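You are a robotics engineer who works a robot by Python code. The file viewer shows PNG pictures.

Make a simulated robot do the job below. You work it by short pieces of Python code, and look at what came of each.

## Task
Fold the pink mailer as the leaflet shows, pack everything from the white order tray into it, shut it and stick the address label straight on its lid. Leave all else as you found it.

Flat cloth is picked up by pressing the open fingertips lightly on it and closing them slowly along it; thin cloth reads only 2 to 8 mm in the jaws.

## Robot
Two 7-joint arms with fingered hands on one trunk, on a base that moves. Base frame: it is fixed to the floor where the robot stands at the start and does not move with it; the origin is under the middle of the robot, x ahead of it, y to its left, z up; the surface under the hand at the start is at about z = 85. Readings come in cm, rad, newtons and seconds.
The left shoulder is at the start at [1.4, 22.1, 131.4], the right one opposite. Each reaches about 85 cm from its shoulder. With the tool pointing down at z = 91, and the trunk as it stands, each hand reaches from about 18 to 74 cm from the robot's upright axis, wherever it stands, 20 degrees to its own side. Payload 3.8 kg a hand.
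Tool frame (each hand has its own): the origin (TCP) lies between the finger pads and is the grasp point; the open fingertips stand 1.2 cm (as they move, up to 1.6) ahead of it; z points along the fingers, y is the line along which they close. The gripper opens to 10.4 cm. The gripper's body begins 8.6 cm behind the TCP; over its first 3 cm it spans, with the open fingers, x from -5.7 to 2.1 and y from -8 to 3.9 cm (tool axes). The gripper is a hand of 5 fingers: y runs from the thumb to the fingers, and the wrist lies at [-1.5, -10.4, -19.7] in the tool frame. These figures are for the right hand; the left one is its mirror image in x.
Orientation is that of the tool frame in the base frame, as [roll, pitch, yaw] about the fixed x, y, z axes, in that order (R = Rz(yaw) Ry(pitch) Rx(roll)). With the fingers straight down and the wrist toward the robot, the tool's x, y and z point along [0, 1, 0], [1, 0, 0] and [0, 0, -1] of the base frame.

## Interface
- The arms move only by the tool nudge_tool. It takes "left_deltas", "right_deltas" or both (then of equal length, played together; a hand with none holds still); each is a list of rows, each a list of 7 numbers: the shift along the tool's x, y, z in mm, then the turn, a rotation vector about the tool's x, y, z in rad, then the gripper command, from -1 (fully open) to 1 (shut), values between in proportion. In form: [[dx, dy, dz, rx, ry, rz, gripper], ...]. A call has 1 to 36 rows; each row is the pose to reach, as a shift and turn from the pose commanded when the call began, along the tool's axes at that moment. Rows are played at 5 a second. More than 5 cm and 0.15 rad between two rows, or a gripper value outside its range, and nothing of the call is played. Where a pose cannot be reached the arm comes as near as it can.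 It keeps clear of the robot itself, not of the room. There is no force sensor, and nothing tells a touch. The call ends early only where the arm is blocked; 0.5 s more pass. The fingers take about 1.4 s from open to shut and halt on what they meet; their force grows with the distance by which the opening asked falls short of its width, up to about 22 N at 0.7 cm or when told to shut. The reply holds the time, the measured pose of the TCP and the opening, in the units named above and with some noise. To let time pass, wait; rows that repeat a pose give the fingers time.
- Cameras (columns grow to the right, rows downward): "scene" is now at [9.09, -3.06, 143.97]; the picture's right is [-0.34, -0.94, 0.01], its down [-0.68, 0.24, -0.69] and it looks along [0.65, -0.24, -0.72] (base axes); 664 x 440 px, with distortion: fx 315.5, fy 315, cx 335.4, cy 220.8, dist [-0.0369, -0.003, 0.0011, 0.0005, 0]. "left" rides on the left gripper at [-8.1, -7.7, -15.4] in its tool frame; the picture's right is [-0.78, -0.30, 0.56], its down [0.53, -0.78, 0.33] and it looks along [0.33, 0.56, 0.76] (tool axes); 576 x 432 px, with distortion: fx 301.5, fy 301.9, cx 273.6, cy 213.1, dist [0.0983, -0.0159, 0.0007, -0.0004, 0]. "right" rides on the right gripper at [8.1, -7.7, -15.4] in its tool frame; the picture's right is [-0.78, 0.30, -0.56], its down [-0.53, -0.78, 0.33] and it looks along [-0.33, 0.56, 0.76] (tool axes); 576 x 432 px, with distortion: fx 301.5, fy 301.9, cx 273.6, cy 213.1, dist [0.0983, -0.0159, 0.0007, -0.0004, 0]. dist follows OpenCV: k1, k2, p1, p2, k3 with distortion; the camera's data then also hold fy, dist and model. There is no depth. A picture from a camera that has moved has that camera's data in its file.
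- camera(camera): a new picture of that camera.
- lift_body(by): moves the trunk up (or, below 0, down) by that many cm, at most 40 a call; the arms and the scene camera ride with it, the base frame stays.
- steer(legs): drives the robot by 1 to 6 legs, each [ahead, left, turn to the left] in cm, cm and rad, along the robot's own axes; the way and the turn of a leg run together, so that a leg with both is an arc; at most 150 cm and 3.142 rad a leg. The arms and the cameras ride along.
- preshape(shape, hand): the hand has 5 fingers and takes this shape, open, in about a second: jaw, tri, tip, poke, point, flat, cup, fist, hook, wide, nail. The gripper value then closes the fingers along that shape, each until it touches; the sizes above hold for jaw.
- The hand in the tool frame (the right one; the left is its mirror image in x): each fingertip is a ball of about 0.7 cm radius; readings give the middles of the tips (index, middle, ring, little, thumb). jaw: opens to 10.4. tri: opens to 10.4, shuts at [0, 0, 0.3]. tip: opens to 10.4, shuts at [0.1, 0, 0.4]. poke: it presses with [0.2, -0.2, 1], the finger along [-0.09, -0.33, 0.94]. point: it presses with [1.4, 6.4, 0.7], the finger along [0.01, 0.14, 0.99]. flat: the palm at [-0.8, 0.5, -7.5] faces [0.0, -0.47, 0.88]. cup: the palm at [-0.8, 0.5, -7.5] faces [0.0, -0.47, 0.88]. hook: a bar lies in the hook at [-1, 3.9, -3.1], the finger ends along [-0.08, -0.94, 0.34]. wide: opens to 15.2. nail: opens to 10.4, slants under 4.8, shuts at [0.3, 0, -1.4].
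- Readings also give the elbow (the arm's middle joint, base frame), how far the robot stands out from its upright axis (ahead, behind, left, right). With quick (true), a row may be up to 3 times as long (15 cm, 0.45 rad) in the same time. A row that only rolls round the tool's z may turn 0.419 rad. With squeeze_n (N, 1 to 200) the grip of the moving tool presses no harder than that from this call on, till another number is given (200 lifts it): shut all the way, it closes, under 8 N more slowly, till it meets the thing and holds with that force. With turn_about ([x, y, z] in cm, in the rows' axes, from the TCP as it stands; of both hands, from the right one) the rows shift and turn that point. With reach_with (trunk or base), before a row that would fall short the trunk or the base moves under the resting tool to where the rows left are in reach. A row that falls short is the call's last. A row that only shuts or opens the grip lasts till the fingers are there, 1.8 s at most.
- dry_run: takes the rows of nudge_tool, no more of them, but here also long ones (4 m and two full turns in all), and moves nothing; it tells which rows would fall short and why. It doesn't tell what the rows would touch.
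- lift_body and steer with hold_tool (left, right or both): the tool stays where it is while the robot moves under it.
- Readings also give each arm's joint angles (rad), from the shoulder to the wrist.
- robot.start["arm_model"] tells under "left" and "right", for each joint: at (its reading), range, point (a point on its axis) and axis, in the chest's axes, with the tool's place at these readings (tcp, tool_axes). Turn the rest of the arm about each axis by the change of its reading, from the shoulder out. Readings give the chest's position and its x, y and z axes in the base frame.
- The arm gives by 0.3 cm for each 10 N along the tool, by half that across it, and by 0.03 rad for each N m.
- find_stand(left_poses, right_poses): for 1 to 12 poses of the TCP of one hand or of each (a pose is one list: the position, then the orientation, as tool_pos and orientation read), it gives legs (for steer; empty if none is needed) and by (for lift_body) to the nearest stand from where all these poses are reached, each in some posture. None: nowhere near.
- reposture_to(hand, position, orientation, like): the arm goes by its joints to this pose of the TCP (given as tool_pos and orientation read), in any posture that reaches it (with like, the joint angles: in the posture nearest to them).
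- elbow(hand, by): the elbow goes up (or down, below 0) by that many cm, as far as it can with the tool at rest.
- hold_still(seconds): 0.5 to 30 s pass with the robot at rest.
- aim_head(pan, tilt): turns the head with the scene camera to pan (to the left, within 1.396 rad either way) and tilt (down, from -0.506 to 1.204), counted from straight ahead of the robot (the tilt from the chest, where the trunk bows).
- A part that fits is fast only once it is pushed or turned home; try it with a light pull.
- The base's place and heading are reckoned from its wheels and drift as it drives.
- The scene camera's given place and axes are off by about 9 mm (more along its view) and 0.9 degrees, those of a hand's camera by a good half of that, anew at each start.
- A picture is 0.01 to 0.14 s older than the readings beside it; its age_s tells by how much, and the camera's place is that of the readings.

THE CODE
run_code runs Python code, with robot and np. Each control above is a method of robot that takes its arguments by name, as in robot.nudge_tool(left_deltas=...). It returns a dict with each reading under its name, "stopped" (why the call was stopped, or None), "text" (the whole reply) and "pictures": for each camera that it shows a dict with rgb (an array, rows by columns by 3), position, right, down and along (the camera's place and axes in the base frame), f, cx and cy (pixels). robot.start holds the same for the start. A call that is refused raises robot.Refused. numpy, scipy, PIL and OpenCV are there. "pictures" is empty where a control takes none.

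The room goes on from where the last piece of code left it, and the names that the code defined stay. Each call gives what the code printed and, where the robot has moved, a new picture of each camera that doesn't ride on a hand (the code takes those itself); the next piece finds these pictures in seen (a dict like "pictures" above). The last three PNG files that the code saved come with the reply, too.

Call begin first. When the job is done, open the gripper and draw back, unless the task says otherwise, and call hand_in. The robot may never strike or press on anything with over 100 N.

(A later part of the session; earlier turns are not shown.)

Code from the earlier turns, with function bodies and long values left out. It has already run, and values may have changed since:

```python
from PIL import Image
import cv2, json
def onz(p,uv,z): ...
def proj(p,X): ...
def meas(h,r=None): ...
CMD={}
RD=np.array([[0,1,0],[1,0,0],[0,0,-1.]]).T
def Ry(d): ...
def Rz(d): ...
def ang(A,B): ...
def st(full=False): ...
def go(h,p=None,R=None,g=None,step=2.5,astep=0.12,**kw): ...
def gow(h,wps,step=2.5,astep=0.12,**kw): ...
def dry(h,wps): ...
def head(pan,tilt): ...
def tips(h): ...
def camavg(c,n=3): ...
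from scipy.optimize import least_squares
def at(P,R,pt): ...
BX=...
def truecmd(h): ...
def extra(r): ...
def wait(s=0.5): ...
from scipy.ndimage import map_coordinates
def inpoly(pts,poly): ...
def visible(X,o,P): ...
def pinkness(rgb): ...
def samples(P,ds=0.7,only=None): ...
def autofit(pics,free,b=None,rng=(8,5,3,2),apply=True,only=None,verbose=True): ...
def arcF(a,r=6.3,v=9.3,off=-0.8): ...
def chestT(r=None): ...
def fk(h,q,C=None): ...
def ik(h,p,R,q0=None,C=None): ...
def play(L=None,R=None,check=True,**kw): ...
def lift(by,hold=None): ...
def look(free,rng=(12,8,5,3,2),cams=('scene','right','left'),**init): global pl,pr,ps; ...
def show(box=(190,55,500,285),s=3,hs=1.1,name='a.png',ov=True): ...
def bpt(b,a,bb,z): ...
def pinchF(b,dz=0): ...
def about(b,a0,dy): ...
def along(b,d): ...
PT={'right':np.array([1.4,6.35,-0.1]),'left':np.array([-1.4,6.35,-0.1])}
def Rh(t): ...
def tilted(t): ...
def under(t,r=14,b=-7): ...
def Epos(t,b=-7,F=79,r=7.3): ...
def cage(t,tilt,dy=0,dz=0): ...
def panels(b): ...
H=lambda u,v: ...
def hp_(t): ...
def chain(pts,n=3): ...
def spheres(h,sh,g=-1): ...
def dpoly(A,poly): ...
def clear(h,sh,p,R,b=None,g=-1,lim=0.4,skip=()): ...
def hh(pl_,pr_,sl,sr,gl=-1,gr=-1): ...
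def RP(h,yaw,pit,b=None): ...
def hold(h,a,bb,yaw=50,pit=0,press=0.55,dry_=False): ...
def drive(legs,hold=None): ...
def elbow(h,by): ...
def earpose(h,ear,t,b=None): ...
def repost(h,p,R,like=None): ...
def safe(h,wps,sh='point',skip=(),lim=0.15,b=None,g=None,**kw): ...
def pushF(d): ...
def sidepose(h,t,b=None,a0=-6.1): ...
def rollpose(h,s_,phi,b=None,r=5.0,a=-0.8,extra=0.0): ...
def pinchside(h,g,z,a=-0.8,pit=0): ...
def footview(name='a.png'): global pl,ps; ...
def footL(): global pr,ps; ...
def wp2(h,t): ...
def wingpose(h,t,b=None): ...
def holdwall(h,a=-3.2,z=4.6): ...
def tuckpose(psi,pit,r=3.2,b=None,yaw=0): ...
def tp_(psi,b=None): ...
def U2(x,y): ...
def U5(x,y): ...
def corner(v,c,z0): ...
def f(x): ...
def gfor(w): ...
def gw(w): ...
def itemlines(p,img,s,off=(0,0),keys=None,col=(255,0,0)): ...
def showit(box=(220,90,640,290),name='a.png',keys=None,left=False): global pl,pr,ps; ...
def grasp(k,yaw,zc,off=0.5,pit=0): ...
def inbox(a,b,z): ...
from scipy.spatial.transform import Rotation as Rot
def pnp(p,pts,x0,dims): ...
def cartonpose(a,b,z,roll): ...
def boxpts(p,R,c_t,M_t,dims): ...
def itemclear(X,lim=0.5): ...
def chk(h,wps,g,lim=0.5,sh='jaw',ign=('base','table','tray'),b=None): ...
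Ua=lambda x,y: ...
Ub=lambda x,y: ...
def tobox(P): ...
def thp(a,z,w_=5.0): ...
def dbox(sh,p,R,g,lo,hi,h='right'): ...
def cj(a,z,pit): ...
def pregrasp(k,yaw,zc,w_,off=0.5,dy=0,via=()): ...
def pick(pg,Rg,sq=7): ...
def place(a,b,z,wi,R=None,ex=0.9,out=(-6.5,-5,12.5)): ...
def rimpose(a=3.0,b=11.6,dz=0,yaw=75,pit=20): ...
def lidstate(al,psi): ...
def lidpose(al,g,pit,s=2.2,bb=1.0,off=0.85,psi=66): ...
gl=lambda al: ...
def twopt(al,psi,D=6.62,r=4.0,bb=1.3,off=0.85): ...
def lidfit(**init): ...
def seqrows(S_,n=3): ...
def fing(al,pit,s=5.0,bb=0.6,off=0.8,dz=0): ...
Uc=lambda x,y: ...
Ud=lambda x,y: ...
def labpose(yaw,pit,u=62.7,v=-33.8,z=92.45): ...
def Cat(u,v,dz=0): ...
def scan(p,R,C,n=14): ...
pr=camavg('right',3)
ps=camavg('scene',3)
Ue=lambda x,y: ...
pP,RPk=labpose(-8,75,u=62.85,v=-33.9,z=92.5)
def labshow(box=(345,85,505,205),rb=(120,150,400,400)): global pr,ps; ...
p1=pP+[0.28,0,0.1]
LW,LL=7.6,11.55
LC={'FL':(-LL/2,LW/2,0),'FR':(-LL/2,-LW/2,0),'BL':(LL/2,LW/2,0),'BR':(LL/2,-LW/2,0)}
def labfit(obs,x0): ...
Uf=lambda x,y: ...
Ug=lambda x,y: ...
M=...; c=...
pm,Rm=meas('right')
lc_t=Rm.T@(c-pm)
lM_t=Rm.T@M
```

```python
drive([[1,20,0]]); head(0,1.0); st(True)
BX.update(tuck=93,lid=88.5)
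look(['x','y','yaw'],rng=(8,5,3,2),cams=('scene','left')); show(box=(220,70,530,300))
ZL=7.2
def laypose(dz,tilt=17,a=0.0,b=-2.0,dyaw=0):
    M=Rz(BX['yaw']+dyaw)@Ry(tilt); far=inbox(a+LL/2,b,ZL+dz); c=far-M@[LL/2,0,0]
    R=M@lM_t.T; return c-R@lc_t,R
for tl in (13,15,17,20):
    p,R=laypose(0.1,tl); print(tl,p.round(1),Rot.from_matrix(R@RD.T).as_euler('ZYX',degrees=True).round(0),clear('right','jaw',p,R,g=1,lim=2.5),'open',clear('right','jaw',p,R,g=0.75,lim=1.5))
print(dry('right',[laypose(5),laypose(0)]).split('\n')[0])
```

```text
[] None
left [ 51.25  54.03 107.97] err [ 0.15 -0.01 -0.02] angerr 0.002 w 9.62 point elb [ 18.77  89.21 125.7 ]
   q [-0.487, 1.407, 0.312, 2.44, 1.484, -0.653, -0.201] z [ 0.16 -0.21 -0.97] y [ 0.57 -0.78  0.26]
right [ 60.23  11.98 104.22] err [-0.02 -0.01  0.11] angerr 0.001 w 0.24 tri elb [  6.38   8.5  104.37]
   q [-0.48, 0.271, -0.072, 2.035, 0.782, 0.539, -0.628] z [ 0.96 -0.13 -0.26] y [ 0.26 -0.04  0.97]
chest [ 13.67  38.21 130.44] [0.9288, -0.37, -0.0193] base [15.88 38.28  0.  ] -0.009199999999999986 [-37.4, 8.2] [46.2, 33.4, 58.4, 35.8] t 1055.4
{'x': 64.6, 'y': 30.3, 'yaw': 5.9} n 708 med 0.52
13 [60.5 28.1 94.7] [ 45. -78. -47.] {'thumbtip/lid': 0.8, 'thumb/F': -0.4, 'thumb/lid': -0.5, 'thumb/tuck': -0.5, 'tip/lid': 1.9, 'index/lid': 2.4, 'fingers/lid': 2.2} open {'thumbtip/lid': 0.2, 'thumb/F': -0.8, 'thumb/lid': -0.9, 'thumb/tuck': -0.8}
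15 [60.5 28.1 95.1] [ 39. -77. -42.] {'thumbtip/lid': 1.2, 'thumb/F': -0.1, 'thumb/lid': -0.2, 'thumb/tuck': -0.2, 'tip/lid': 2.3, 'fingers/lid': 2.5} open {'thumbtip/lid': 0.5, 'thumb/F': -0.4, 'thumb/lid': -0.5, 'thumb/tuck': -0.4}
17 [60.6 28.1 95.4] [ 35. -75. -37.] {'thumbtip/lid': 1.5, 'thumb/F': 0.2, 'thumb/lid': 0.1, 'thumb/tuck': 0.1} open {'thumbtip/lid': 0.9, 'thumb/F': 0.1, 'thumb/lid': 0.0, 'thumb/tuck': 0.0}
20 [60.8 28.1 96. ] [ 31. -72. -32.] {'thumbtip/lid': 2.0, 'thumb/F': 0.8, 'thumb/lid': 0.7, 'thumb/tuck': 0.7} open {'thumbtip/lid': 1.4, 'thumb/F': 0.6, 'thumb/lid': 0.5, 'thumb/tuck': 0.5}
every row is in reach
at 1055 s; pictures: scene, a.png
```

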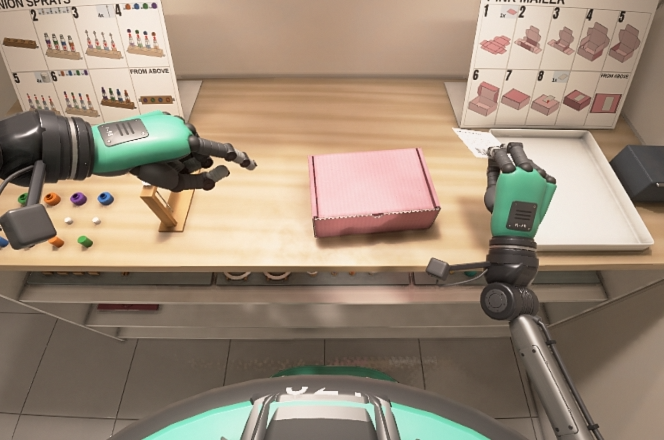

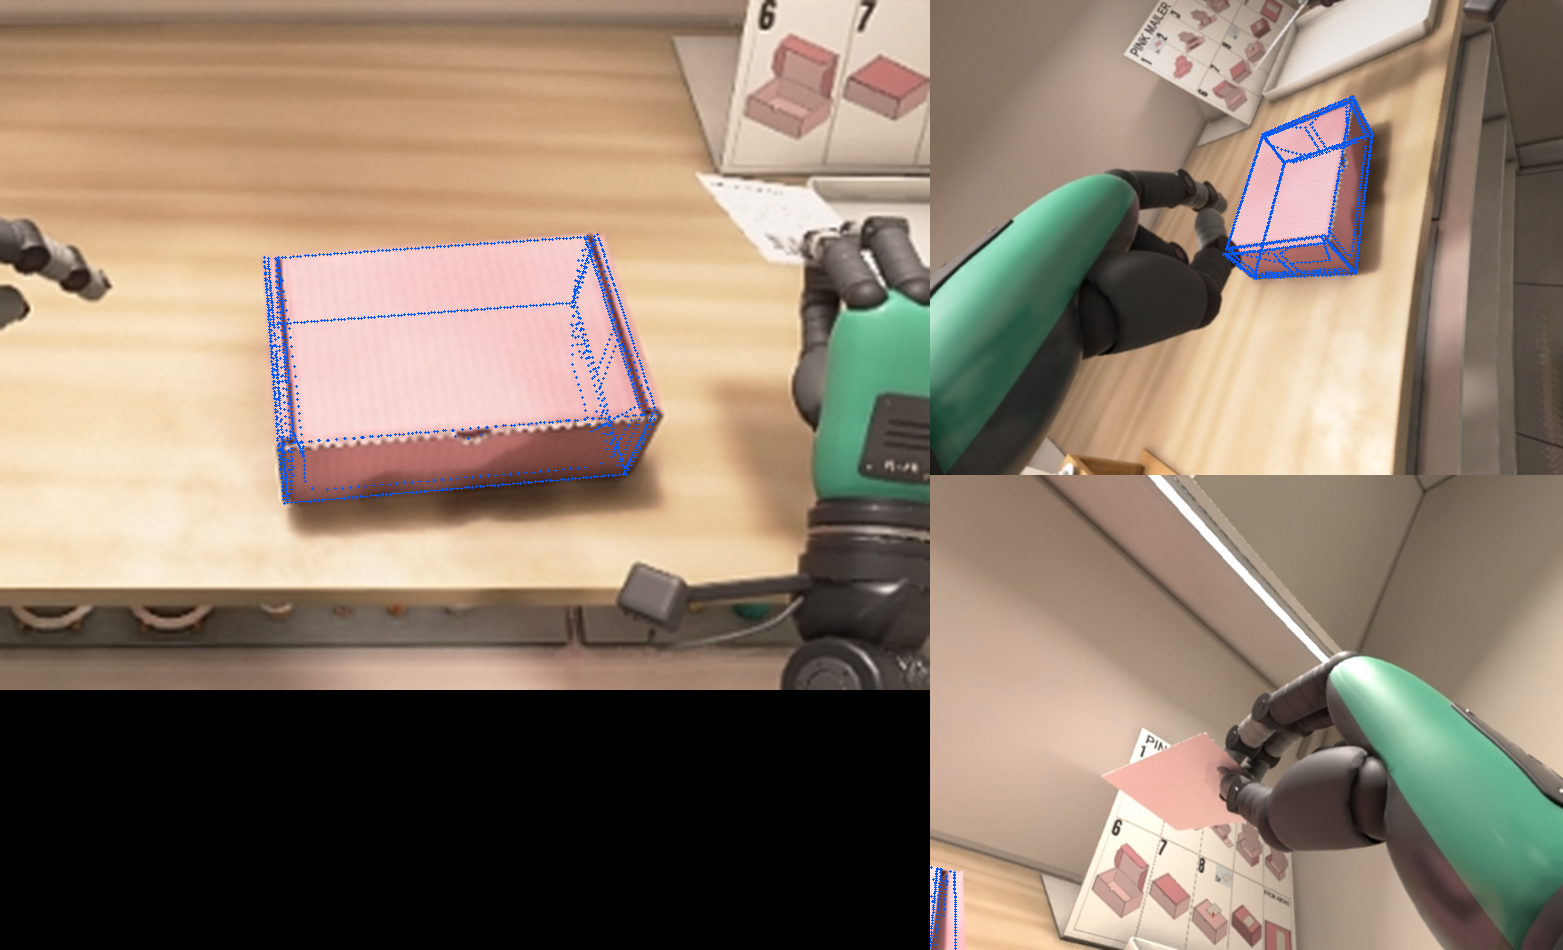

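```python
p,R=laypose(3,20)
w=[(np.array([60,20,102.]),R),(p,R)]; chk('right',w,1,lim=1.5); gow('right',w,step=1.5,astep=0.08); st(True)
def pinpose(a,b,z,yaw=70,pit=12):
    R=RP('left',yaw,pit); return at(inbox(a,b,z),R,PT['left']),R
w=[pinpose(0,14,16),pinpose(4.5,7,11.5)]
chk('left',w,-1,sh='point',lim=1); print(dry('left',w+[pinpose(4.9,-2,8)]).split('\n')[0], hh(pinpose(4.9,-2,8),laypose(0,20),'point','jaw',-1,1))
gow('left',w,step=2.5); st(True)
ps=camavg('scene',4); pl=camavg('left',4); pr=camavg('right',3)
autofit([ps,pl],['x','y','yaw'],rng=(4,3,2))
Image.fromarray(cv2.resize(ps['rgb'][120:250,295:455],None,fx=7,fy=7,interpolation=cv2.INTER_CUBIC)).save('a.png')
Image.fromarray(cv2.resize(pl['rgb'][0:300,150:530],None,fx=3,fy=3,interpolation=cv2.INTER_CUBIC)).save('b.png')
Image.fromarray(cv2.resize(pr['rgb'][150:430,0:380],None,fx=3,fy=3,interpolation=cv2.INTER_CUBIC)).save('c.png')
```

```text
left [ 51.26  54.06 107.96] err [ 0.16  0.02 -0.03] angerr 0.002 w 9.62 point elb [ 18.77  89.21 125.7 ]
   q [-0.487, 1.407, 0.312, 2.44, 1.484, -0.653, -0.201] z [ 0.16 -0.21 -0.97] y [ 0.57 -0.78  0.26]
right [60.82 28.29 98.87] err [0.   0.15 0.01] angerr 0.003 w 0.25 tri elb [  9.41  13.15 101.99]
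   q [-0.339, 0.131, -0.393, 1.798, 0.539, 0.632, -0.775] z [ 0.97 -0.05 -0.25] y [0.26 0.15 0.95]
chest [ 13.6   38.21 130.44] [0.9288, -0.37, -0.0194] base [15.88 38.28  0.  ] -0.009199999999999986 [-37.4, 8.2] [46.3, 33.4, 58.4, 33.3] t 1058.3
every row is in reach 5.730277902121246
left [66.92 43.81 95.26] err [ 0.   -0.09  0.03] angerr 0.007 w 9.62 point elb [ 33.76  73.85 109.73]
   q [0.586, 0.559, -0.689, 1.581, 1.239, -0.988, -0.639] z [ 0.08 -0.18 -0.98] y [ 0.43 -0.88  0.2 ]
right [60.9  28.15 98.87] err [0.09 0.01 0.01] angerr 0.004 w 0.22 tri elb [  9.87  13.17 102.  ]
   q [-0.333, 0.14, -0.398, 1.794, 0.555, 0.637, -0.784] z [ 0.97 -0.05 -0.26] y [0.26 0.15 0.95]
chest [ 13.73  38.01 130.64] [0.9289, -0.3699, -0.0192] base [15.88 38.28  0.  ] -0.009199999999999986 [-37.4, 8.2] [56.6, 33.4, 43.9, 33.3] t 1061.2
{'x': 64.67, 'y': 30.36, 'yaw': 6.1} n 488 med 0.62
at 1061 s; pictures: scene, a.png, b.png, c.png
```

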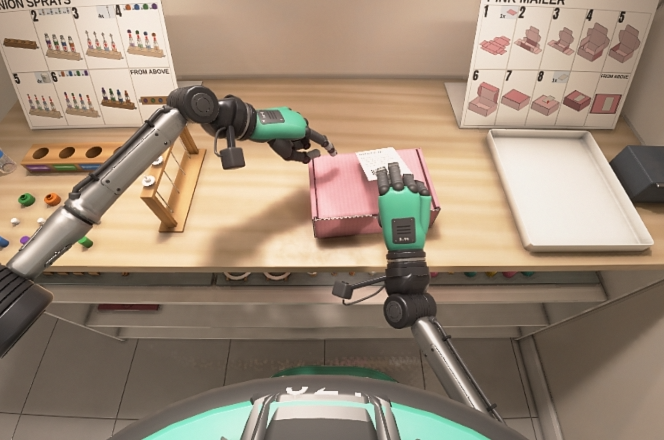

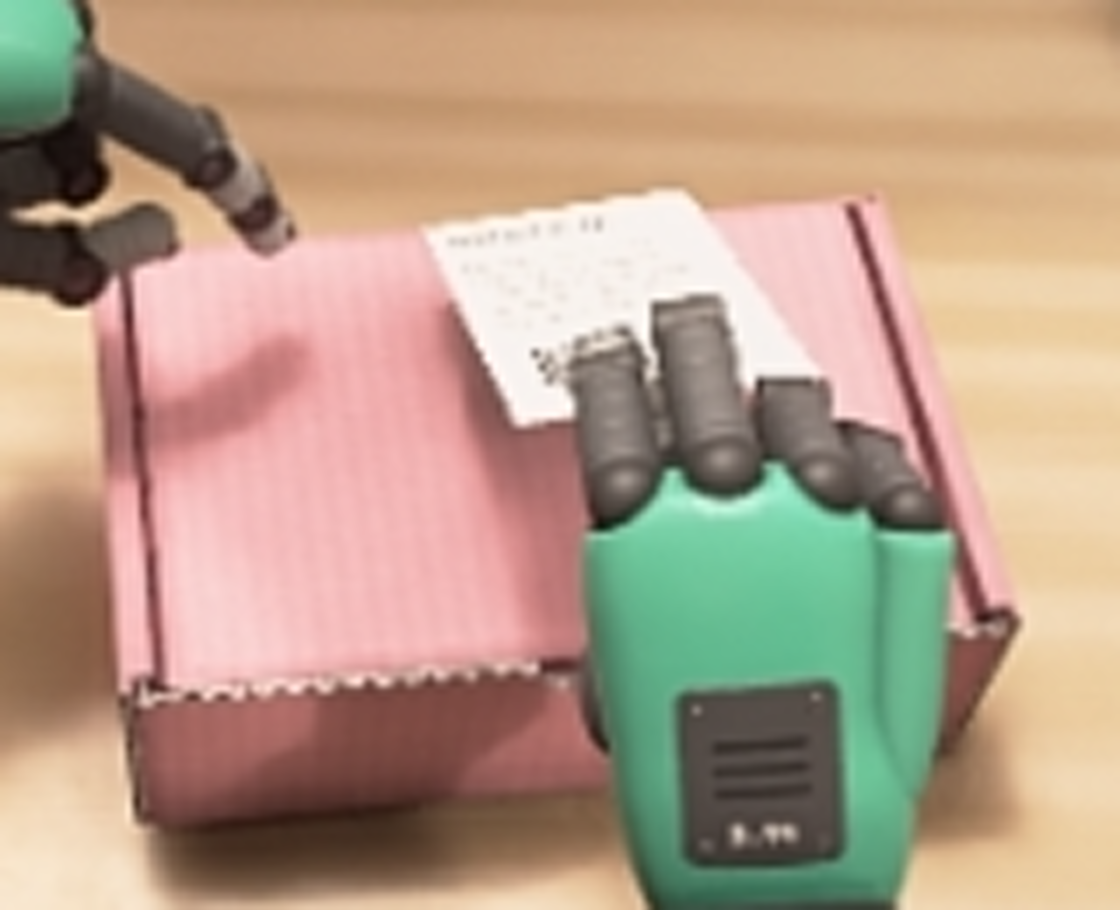

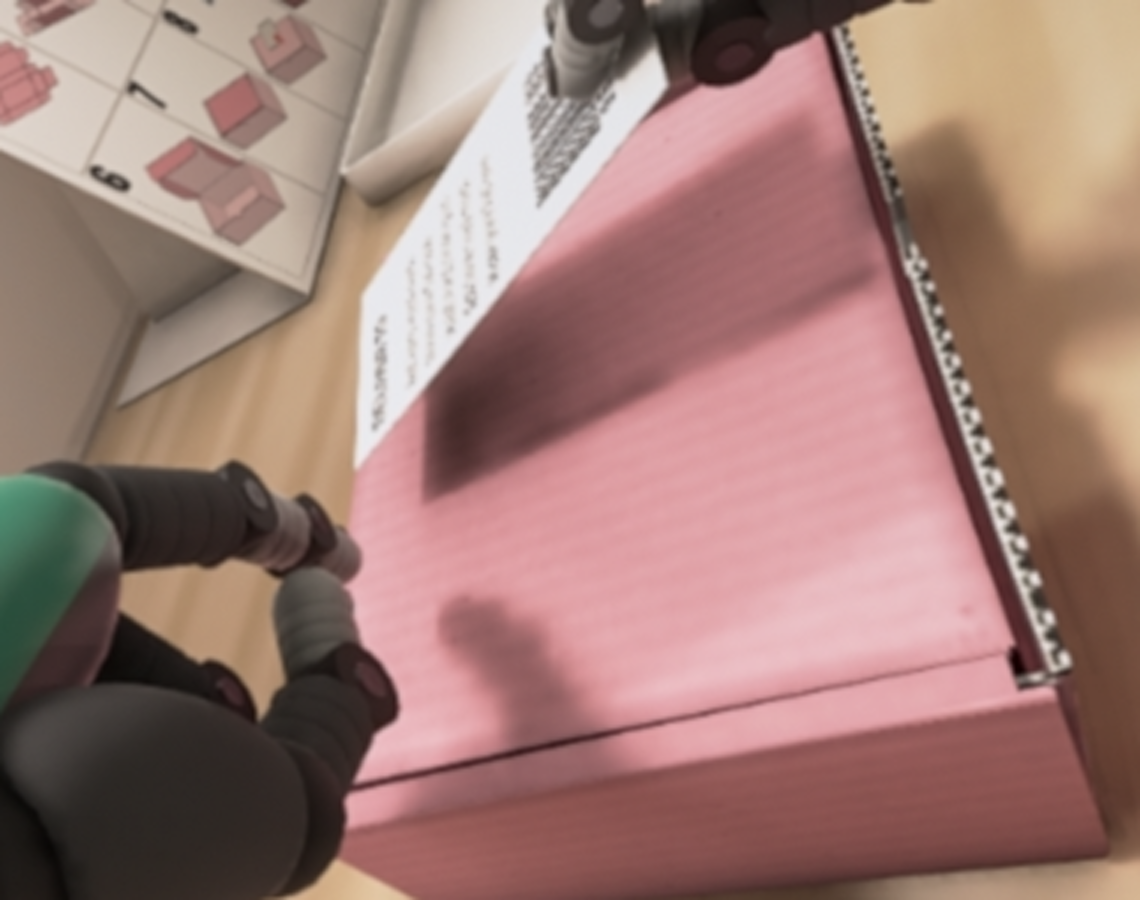

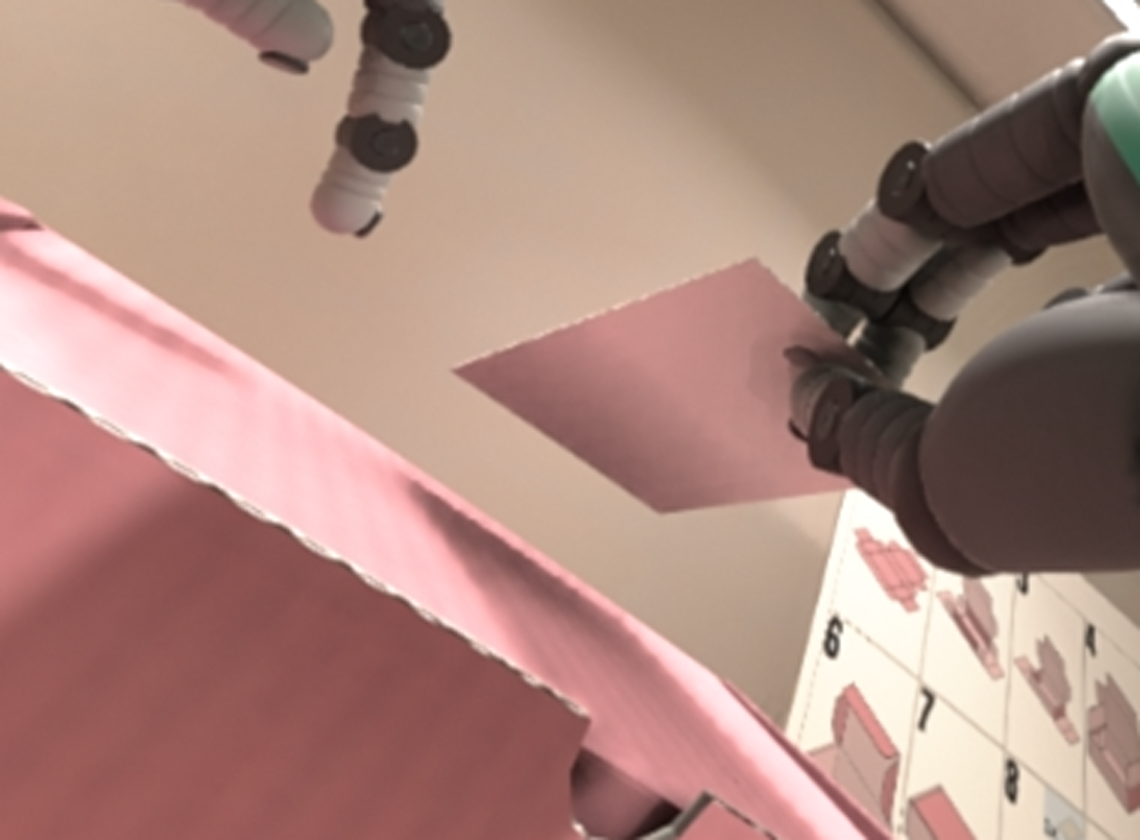

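```python
Us=lambda x,y:(295+(x+.5)/7-.5,120+(y+.5)/7-.5); Ul=lambda x,y:(150+(x+.5)/3-.5,(y+.5)/3-.5); Ur=lambda x,y:((x+.5)/3-.5,150+(y+.5)/3-.5)
obs=[(ps,'BL',Us(421,228)),(ps,'BR',Us(685,189)),(ps,'FL',Us(515,427)),(pl,'BL',Ul(357,468)),(pl,'BR',Ul(363,294)),(pl,'FL',Ul(669,87)),(pr,'BL',Ur(451,371)),(pr,'BR',Ur(662,514)),(pr,'FL',Ur(756,256))]
x0=np.array([65,28,97,0,0.35,0.1])
for sub in (obs,obs[:6],obs[3:],obs[:3]+obs[6:]):
    c,M=labfit(sub,x0); print({n:tobox(c+M@LC[n]).round(2).tolist() for n in LC})
c,M=labfit(obs,x0)
pm,Rm=meas('right'); print(lc_t,Rm.T@(c-pm),np.degrees(ang(lM_t,Rm.T@M)))
lc_t=Rm.T@(c-pm); lM_t=Rm.T@M
print('lid gaps scene',[tobox(onz(ps,Us(*q),92.45)[0]).round(2) for q in [(123,272),(157,678),(852,208),(985,610)]])
print('lid left cam',[tobox(onz(pl,Ul(*q),92.45)[0]).round(2) for q in [(352,786),(1005,655),(1010,650),(830,45)]])
```

```text
centre [65.32 28.48 97.12] yaw,pitch,roll [ 8.2 22.  -3. ] res [1.  0.5 0.9 0.1 0.4 0.3 0.2 0.4 0.1]
{'FL': [-5.12, 1.65, 13.95], 'FR': [-4.69, -5.93, 14.32], 'BL': [5.58, 2.04, 9.62], 'BR': [6.01, -5.54, 9.98]}
centre [65.3  28.54 97.17] yaw,pitch,roll [ 8.1 22.2 -3.3] res [0.7 0.4 0.9 0.3 0.2 0.3]
{'FL': [-5.13, 1.73, 14.0], 'FR': [-4.7, -5.85, 14.4], 'BL': [5.56, 2.1, 9.64], 'BR': [5.99, -5.48, 10.04]}
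centre [65.34 28.46 97.12] yaw,pitch,roll [ 8.2 22.1 -3. ] res [0.2 0.3 0.1 0.2 0.3 0.1]
{'FL': [-5.1, 1.64, 13.96], 'FR': [-4.68, -5.94, 14.32], 'BL': [5.6, 2.02, 9.62], 'BR': [6.01, -5.56, 9.99]}
centre [65.2  28.51 97.09] yaw,pitch,roll [ 8.2 21.7 -2.8] res [0.8 0.5 0.1 0.3 0.2 0. ]
{'FL': [-5.24, 1.7, 13.91], 'FR': [-4.83, -5.88, 14.25], 'BL': [5.49, 2.08, 9.63], 'BR': [5.89, -5.5, 9.97]}
centre [65.32 28.48 97.12] yaw,pitch,roll [ 8.2 22.  -3. ] res [1.  0.5 0.9 0.1 0.4 0.3 0.2 0.4 0.1]
[ 0.49 -0.3   4.57] [ 0.63 -0.47  4.7 ] 4.720857190176116
lid gaps scene [array([ 6.83, 10.76,  7.3 ]), array([-7.38, 10.83,  7.3 ]), array([  7.31, -11.29,   7.3 ]), array([ -7.44, -11.3 ,   7.3 ])]
lid left cam [array([ 6.39, 10.69,  7.3 ]), array([-7.23, 10.95,  7.3 ]), array([-7.31, 10.88,  7.3 ]), array([-7.54, -8.57,  7.3 ])]
at 1061 s; pictures: none, as the robot has not moved
```

```python
def labauto(pics,c,M,flat=False,rngs=(4,2.5,1.5)):
    x=np.r_[c,Rot.from_matrix(M).as_rotvec()]; E=[('FL','BL'),('BL','BR'),('BR','FR'),('FR','FL')]
    for r_ in rngs:
        C=[]
        for p in pics:
            g=cv2.GaussianBlur(p['rgb'].astype('f4'),(0,0),0.6); dk=cv2.dilate((p['rgb'][...,0]<105).astype('u1'),np.ones((7,7))); H,W=dk.shape
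            for a,b in E:
                L=np.linspace(LC[a],LC[b],24)[2:-2]; D=np.array(LC[b])-LC[a]; Mx=Rot.from_rotvec(x[3:]).as_matrix()
                u=proj(p,x[:3]+L@Mx.T); t=proj(p,x[:3]+(L+D*.01)@Mx.T)-u; t/=np.linalg.norm(t,axis=1)[:,None]; n=np.c_[-t[:,1],t[:,0]]
                s=np.arange(-r_-.75,r_+.76,0.25); Q=u[:,None]+n[:,None]*s[None,:,None]
                pf=np.stack([map_coordinates(g[...,k],[Q[...,1],Q[...,0]],order=1,mode='nearest') for k in range(3)],-1)
                gr=np.linalg.norm(pf[:,6:]-pf[:,:-6],axis=2); j=gr.argmax(1); tg=u+n*s[3:-3][j][:,None]; ti=np.clip(np.round(tg).astype(int),0,[W-1,H-1])
                ok=(gr.max(1)>12)&(j>0)&(j<gr.shape[1]-1)&(tg[:,0]>3)&(tg[:,0]<W-4)&(tg[:,1]>3)&(tg[:,1]<H-4)&(dk[ti[:,1],ti[:,0]]==0)
                if ok.any(): C.append((p,L[ok],tg[ok],n[ok]))
        def f(y):
            r=np.concatenate([((proj(p,y[:3]+Rot.from_rotvec(y[3:]).apply(L))-tg)*n).sum(1) for p,L,tg,n in C])
            return np.r_[r,(y[3:5]*300) if flat else []]
        so=least_squares(f,x,loss='cauchy',f_scale=0.7); x=so.x
    c=x[:3]; M=Rot.from_rotvec(x[3:]).as_matrix(); e=Rot.from_matrix(M).as_euler('ZYX',degrees=True)
    print('yaw-box %.1f pitch %.1f roll %.1f'%(e[0]-BX['yaw'],e[1],e[2]),'n',len(so.fun),'med %.2f'%np.median(abs(so.fun)),{n:tobox(c+M@LC[n]).round(2).tolist() for n in LC}); return c,M
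def lablook(c=None,M=None,**kw):
    global ps,pl,pr
    ps=camavg('scene',3); pl=camavg('left',3); pr=camavg('right',2)
    if c is None: pm,Rm=meas('right'); c=pm+Rm@lc_t; M=Rm@lM_t
    c,M=labauto([ps,pl,pr],c,M,**kw); ims=[]
    for p,bx,s in ((ps,(295,120,455,250),4.5),(pl,(150,0,450,260),2.25),(pr,(40,170,400,430),2.25)):
        im=cv2.resize(p['rgb'][bx[1]:bx[3],bx[0]:bx[2]],None,fx=s,fy=s,interpolation=cv2.INTER_CUBIC)
        for u in proj(p,c+np.array(list(LC.values()))@M.T): cv2.circle(im,(int((u[0]-bx[0]+.5)*s),int((u[1]-bx[1]+.5)*s)),3,(0,0,255),-1)
        ims.append(im[:585])
    top=np.hstack(ims[:2]); bot=np.hstack([ims[2],np.zeros((ims[2].shape[0],top.shape[1]-ims[2].shape[1],3),'u1')])
    Image.fromarray(np.vstack([top,bot])).save('a.png'); return c,M
BX['yaw']=6.0; ZL=7.3
gow('right',[laypose(0.8,20,a=-0.1)],step=0.7,astep=0.04); wait(0.5); st()
c,M=lablook()
```

```text
left [66.89 43.9  95.25] err [-0.03 -0.01  0.02] angerr 0.004 w 9.62 point elb [ 33.7   74.06 110.2 ]
right [60.85 28.16 96.74] err [ 0.21 -0.08 -0.09] angerr 0.005 w 0.13 tri elb [ 11.16  13.47 101.95]
yaw-box -1.4 pitch 19.6 roll 1.6 n 137 med 0.23 {'FL': [-5.04, 1.92, 12.18], 'FR': [-5.3, -5.67, 11.98], 'BL': [5.84, 1.65, 8.3], 'BR': [5.58, -5.94, 8.1]}
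at 1063 s; pictures: scene, a.png
```

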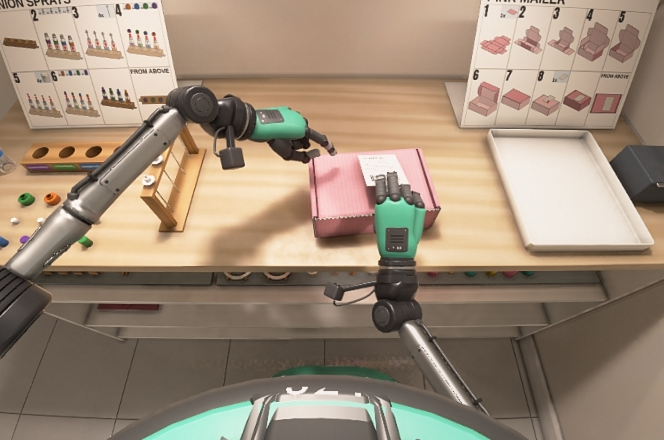

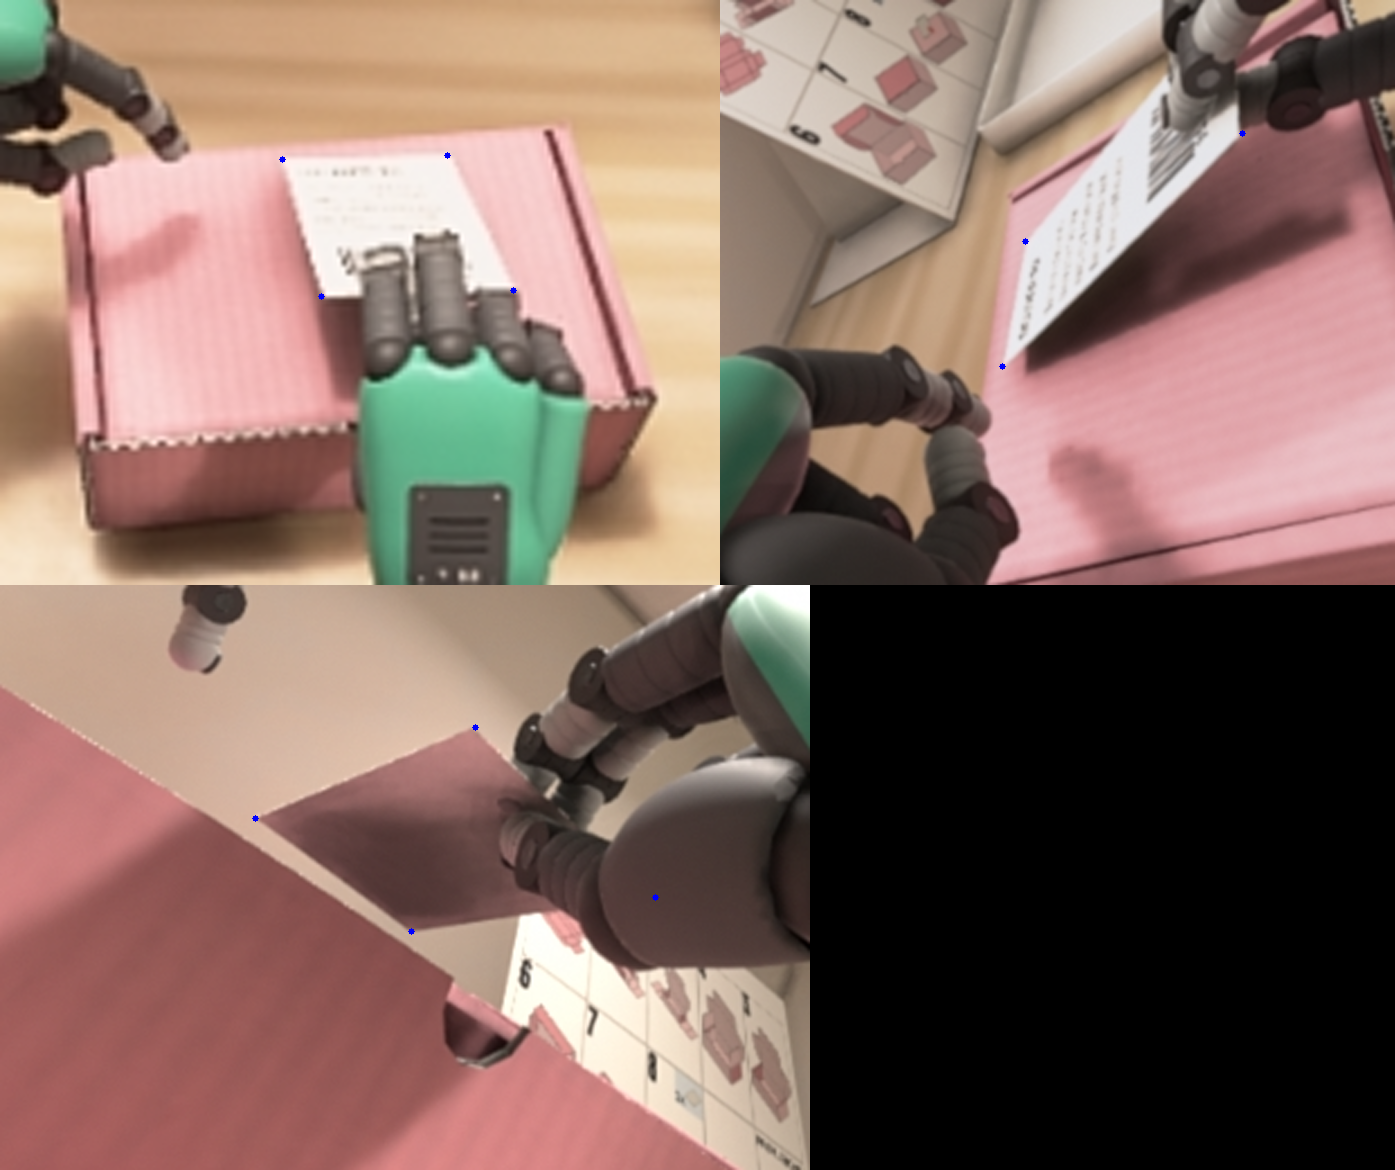

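```python
pm,Rm=meas('right'); lc_t=Rm.T@(c-pm); lM_t=Rm.T@M
gow('right',[laypose(0.6,20,a=-0.1)],step=0.4,astep=0.02); wait(0.5)
c,M=lablook()
pm,Rm=meas('right'); lc_t=Rm.T@(c-pm); lM_t=Rm.T@M
gow('right',[laypose(0.3,20,a=-0.1),laypose(-0.1,20,a=-0.1)],step=0.2,astep=0.02); wait(0.5); st()
c,M=lablook()
```

```text
yaw-box 0.2 pitch 20.6 roll -0.7 n 128 med 0.22 {'FL': [-4.96, 1.68, 11.76], 'FR': [-4.9, -5.92, 11.85], 'BL': [5.86, 1.71, 7.7], 'BR': [5.91, -5.89, 7.79]}
left [66.88 43.89 95.25] err [-0.04 -0.01  0.02] angerr 0.004 w 9.62 point elb [ 33.7   74.06 110.2 ]
right [60.75 28.22 95.87] err [0.05 0.07 0.  ] angerr 0.004 w 0.04 tri elb [ 12.65  10.86 101.93]
yaw-box 0.4 pitch 19.7 roll 0.5 n 120 med 0.22 {'FL': [-5.08, 1.81, 11.32], 'FR': [-5.05, -5.79, 11.26], 'BL': [5.8, 1.88, 7.44], 'BR': [5.83, -5.72, 7.37]}
at 1066 s; pictures: scene, a.png
```

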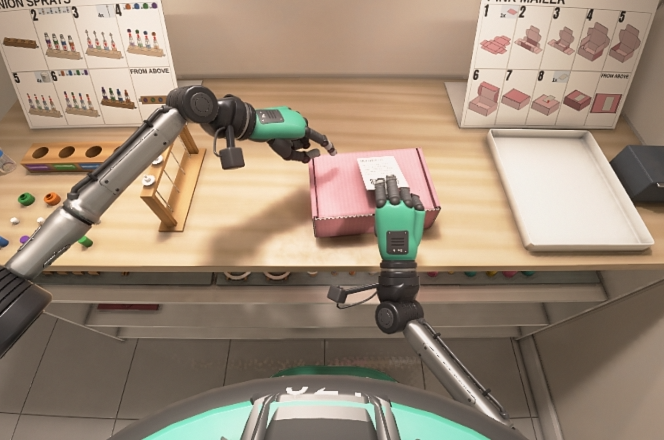

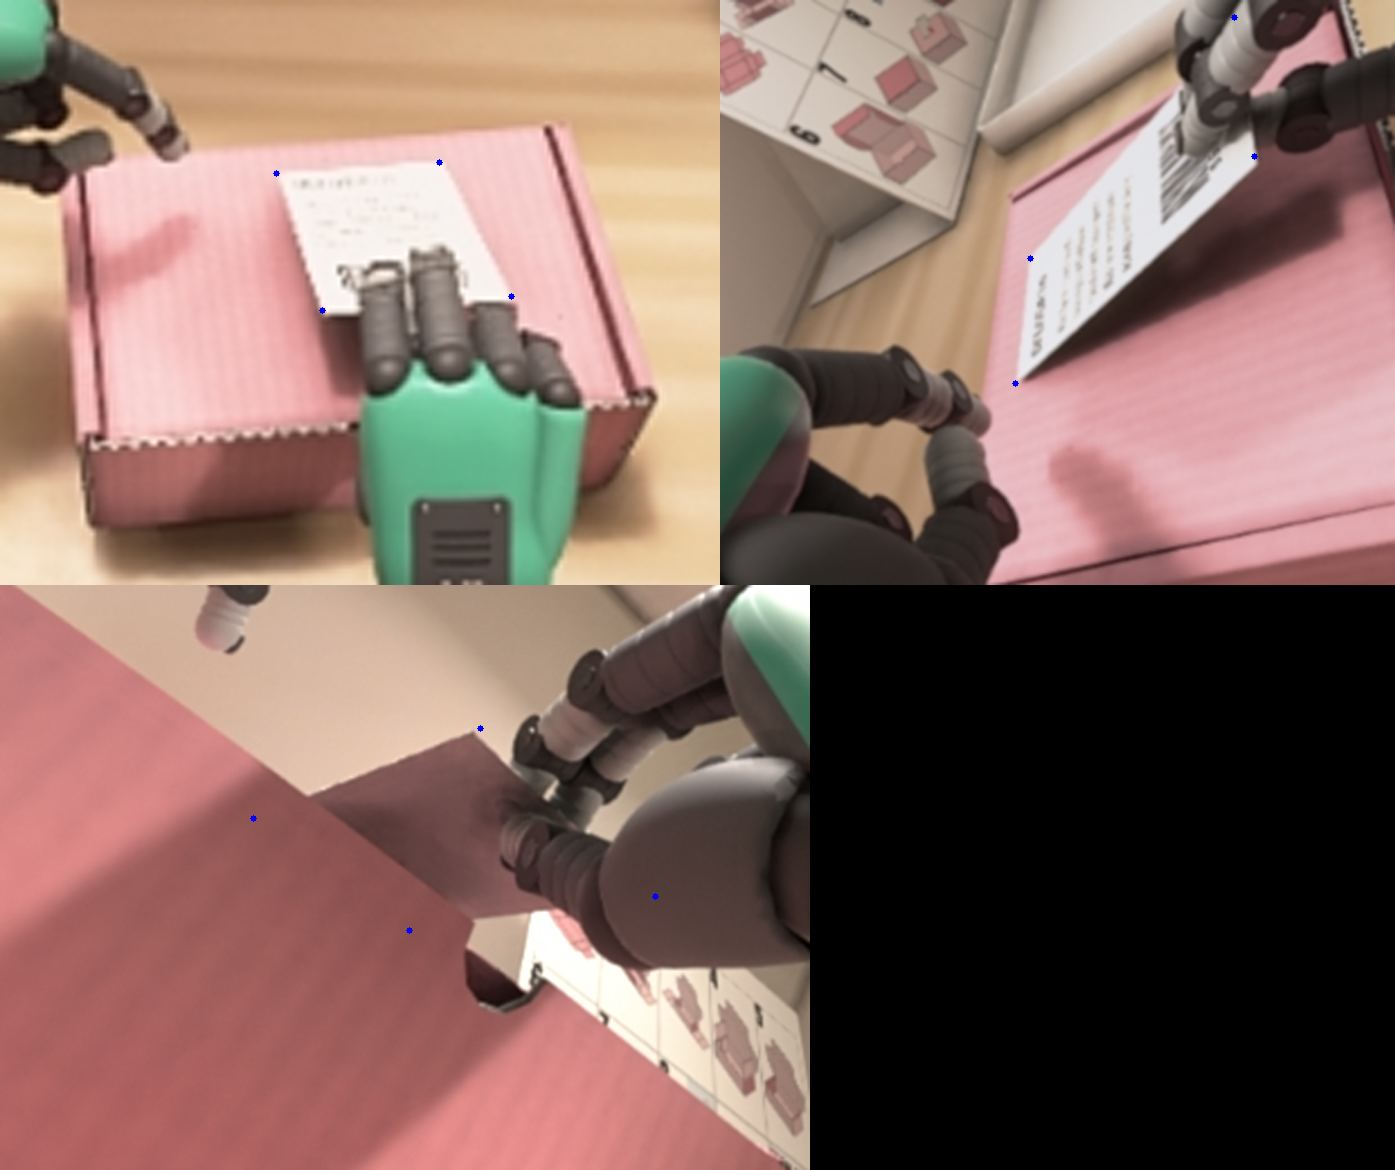

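```python
pc,Rc=truecmd('right')[:2]
far=c+M@[LL/2,0,0]; pinch=pc+Rc@[0,0,0.35]; Qb=Rz(BX['yaw'])
def lower(dt,dp):
    P=far+Qb@Ry(-dt)@Qb.T@(pinch-far); R=Qb@Ry(dp)@Qb.T@Rc; return at(P,R,(0,0,0.35)),R
for dt,dp in ((4,4),(5,6),(6,8)): print(dt,dp,clear('right','jaw',*lower(dt,dp),g=1,lim=1.2),clear('right','jaw',*lower(dt,dp),g=0.8,lim=1.2))
play(R=[(*lower(5*t,7*t),1.) for t in np.linspace(0,1,7)[1:]]); wait(0.5); st()
M1=Qb@Ry(-5)@Qb.T@M
c,M=lablook(far-M1@[LL/2,0,0],M1)
```

```text
4 4 {'thumb/F': 0.4, 'thumb/lid': 0.4, 'thumb/tuck': 0.4} {'thumbtip/lid': 0.8, 'thumb/F': 0.2, 'thumb/lid': 0.1, 'thumb/tuck': 0.1}
5 6 {'thumbtip/lid': 1.1, 'thumb/F': 0.4, 'thumb/lid': 0.4, 'thumb/tuck': 0.4} {'thumbtip/lid': 0.6, 'thumb/F': 0.1, 'thumb/lid': 0.1, 'thumb/tuck': 0.1}
6 8 {'thumbtip/lid': 1.0, 'thumb/F': 0.4, 'thumb/lid': 0.3, 'thumb/tuck': 0.3} {'thumbtip/lid': 0.5, 'thumb/F': 0.1, 'thumb/lid': 0.0, 'thumb/tuck': 0.0}
left [66.88 43.89 95.26] err [-0.04 -0.01  0.03] angerr 0.004 w 9.62 point elb [ 33.7   74.06 110.2 ]
right [60.65 28.17 94.97] err [ 0.16  0.   -0.07] angerr 0.003 w 0.04 tri elb [ 10.84  11.28 101.8 ]
yaw-box -0.4 pitch 13.5 roll -0.5 n 115 med 0.19 {'FL': [-5.3, 1.89, 10.0], 'FR': [-5.33, -5.71, 10.07], 'BL': [5.93, 1.81, 7.31], 'BR': [5.9, -5.79, 7.37]}
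at 1068 s; pictures: scene, a.png
```

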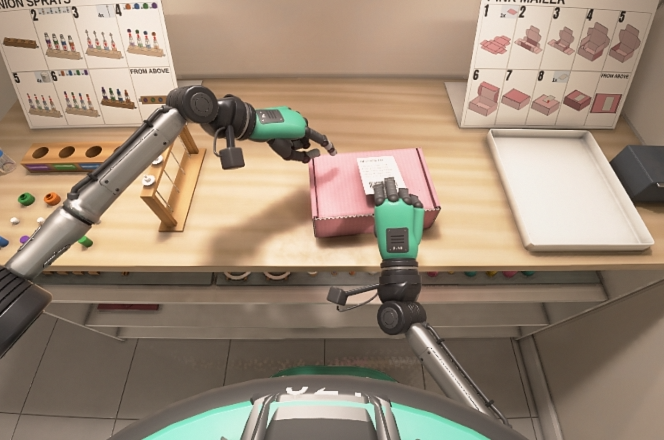

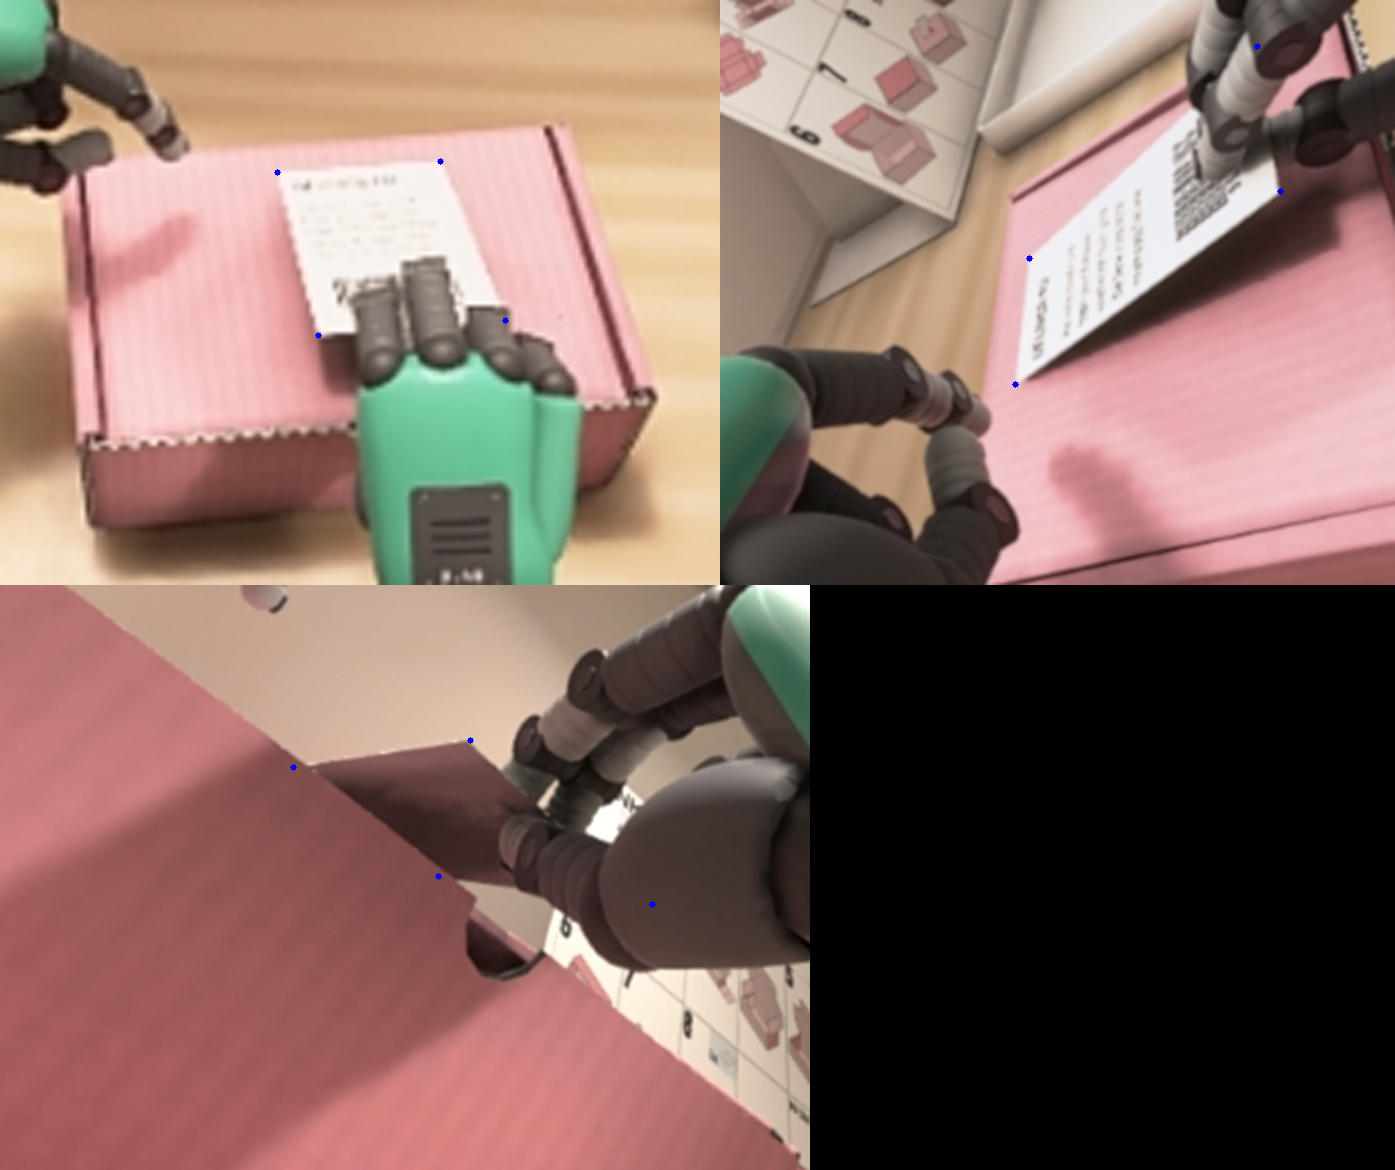

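```python
pin=lambda z,b=-2.0,a=5.0: pinpose(a,b,z,yaw=72,pit=0)
print(hh(pin(8),truecmd('right')[:2],'point','jaw',-1,1),dry('left',[pin(11),pin(7.8)]).split('\n')[0])
gow('left',[pin(11.2,2),pin(10)],step=1.5); go('left',*pin(8.7),step=0.5); print(tobox(tips('left')[0]).round(2))
for z in (8.4,8.15,7.9):
    go('left',*pin(z),step=0.3); print(z,tobox(tips('left')[0]).round(2),(meas('left')[0]-CMD['left'][0]).round(2))
st(); c,M=lablook(c,M)
```

```text
6.127640545694296 every row is in reach
[ 5.04 -1.74  8.63]
8.4 [ 4.95 -1.78  8.33] [-0.04  0.05  0.01]
8.15 [ 4.99 -1.75  8.29] [-0.01  0.21  0.2 ]
7.9 [ 4.94 -2.13  8.19] [-0.06 -0.09  0.16]
left [68.49 35.18 93.11] err [-0.06 -0.09  0.16] angerr 0.013 w 9.59 point elb [ 39.21  65.78 111.51]
right [60.61 28.25 94.99] err [ 0.12  0.08 -0.05] angerr 0.004 w 0.01 tri elb [ 10.84  11.28 101.8 ]
yaw-box -0.9 pitch 13.9 roll -1.0 n 63 med 0.20 {'FL': [-5.17, 1.86, 9.98], 'FR': [-5.26, -5.74, 10.11], 'BL': [6.04, 1.68, 7.2], 'BR': [5.95, -5.92, 7.33]}
at 1073 s; pictures: scene, a.png
```

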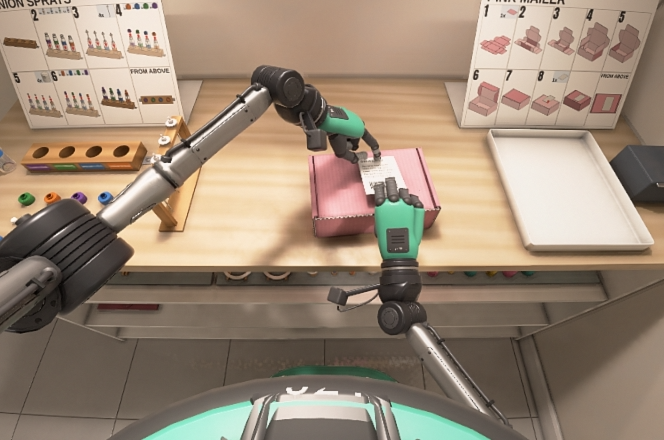

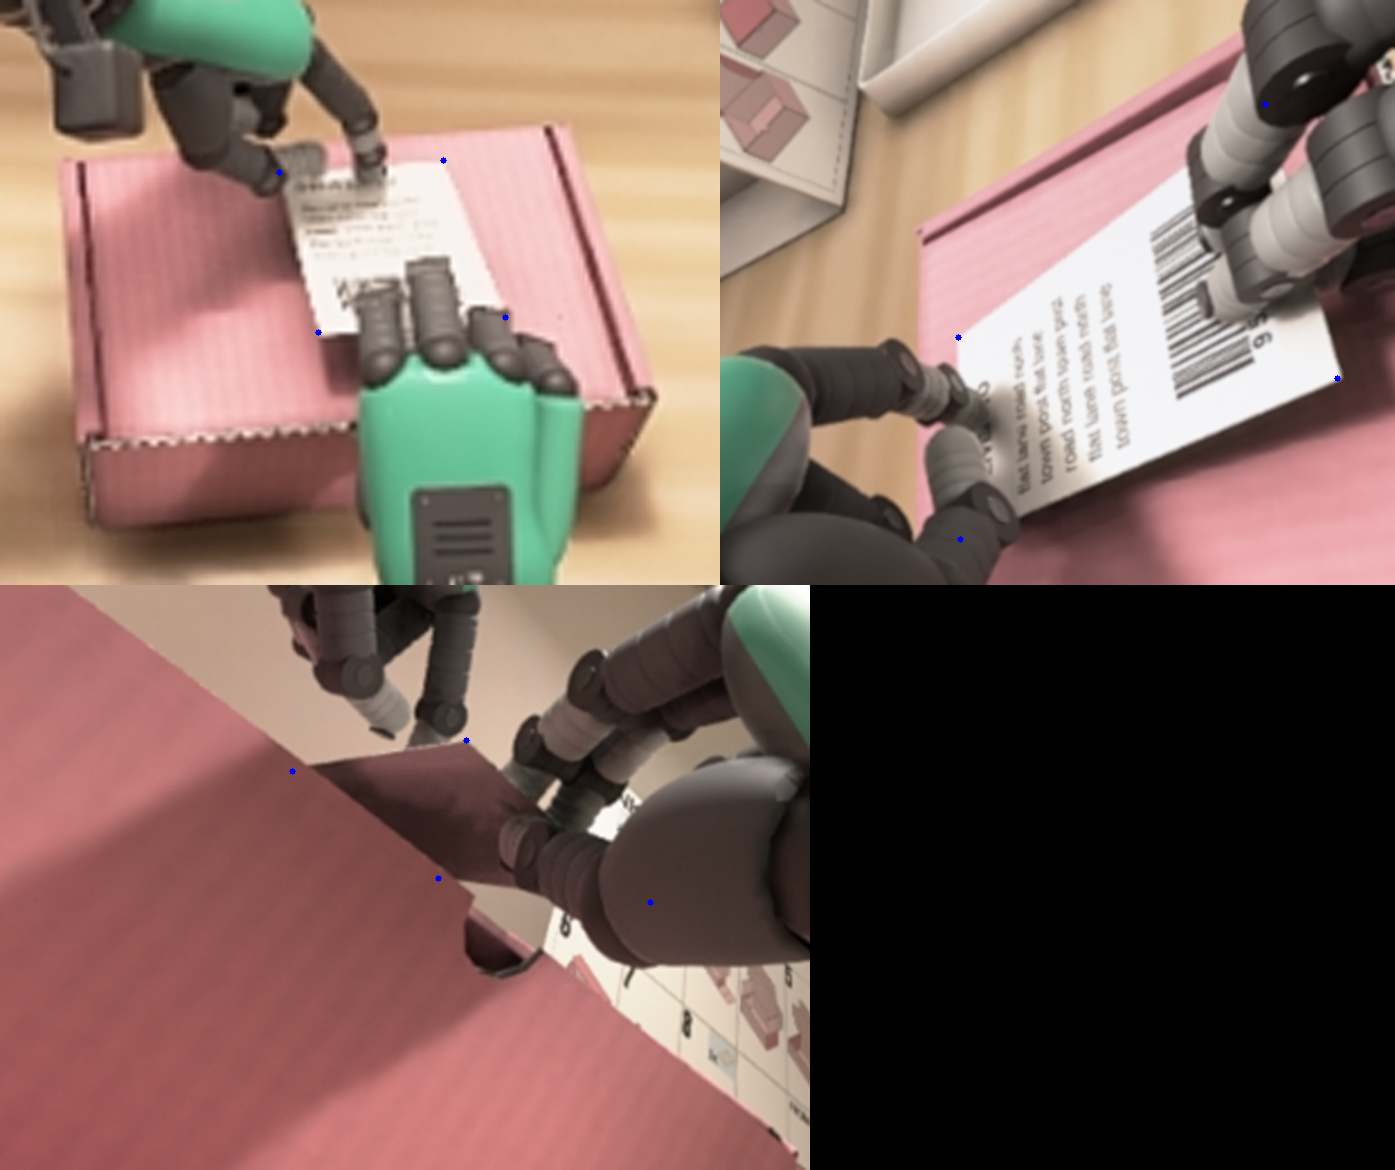

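```python
pc,Rc=truecmd('right')[:2]; back=Qb@np.array([1.,0,0]); left_=Qb@np.array([0,1.,0])
pc=pc-left_*0.1
go('right',pc,Rc)
play(R=[(pc+[0,0,0.1],Rc,0.86),(pc+[0,0,0.25],Rc,0.72),(pc+[0,0,0.25],Rc,0.72)]); wait(0.5); st(); print([tobox(t).round(2) for t in tips('right')[[0,1,4]]])
c,M=lablook(c,M)
```

```text
left [68.48 35.29 93.16] err [-0.07  0.03  0.21] angerr 0.015 w 9.64 point elb [ 39.11  65.61 111.09]
right [60.4  28.04 95.38] err [-0.09 -0.06  0.09] angerr 0.003 w 1.5 tri elb [ 10.67  11.68 101.97]
[array([-3.5 , -0.85, 11.31]), array([-3.72, -2.73, 11.55]), array([-4.81, -2.03,  8.54])]
yaw-box -2.0 pitch 14.7 roll -1.4 n 46 med 0.20 {'FL': [-5.02, 2.08, 10.04], 'FR': [-5.24, -5.52, 10.22], 'BL': [6.14, 1.68, 7.1], 'BR': [5.92, -5.92, 7.28]}
at 1075 s; pictures: scene, a.png
```

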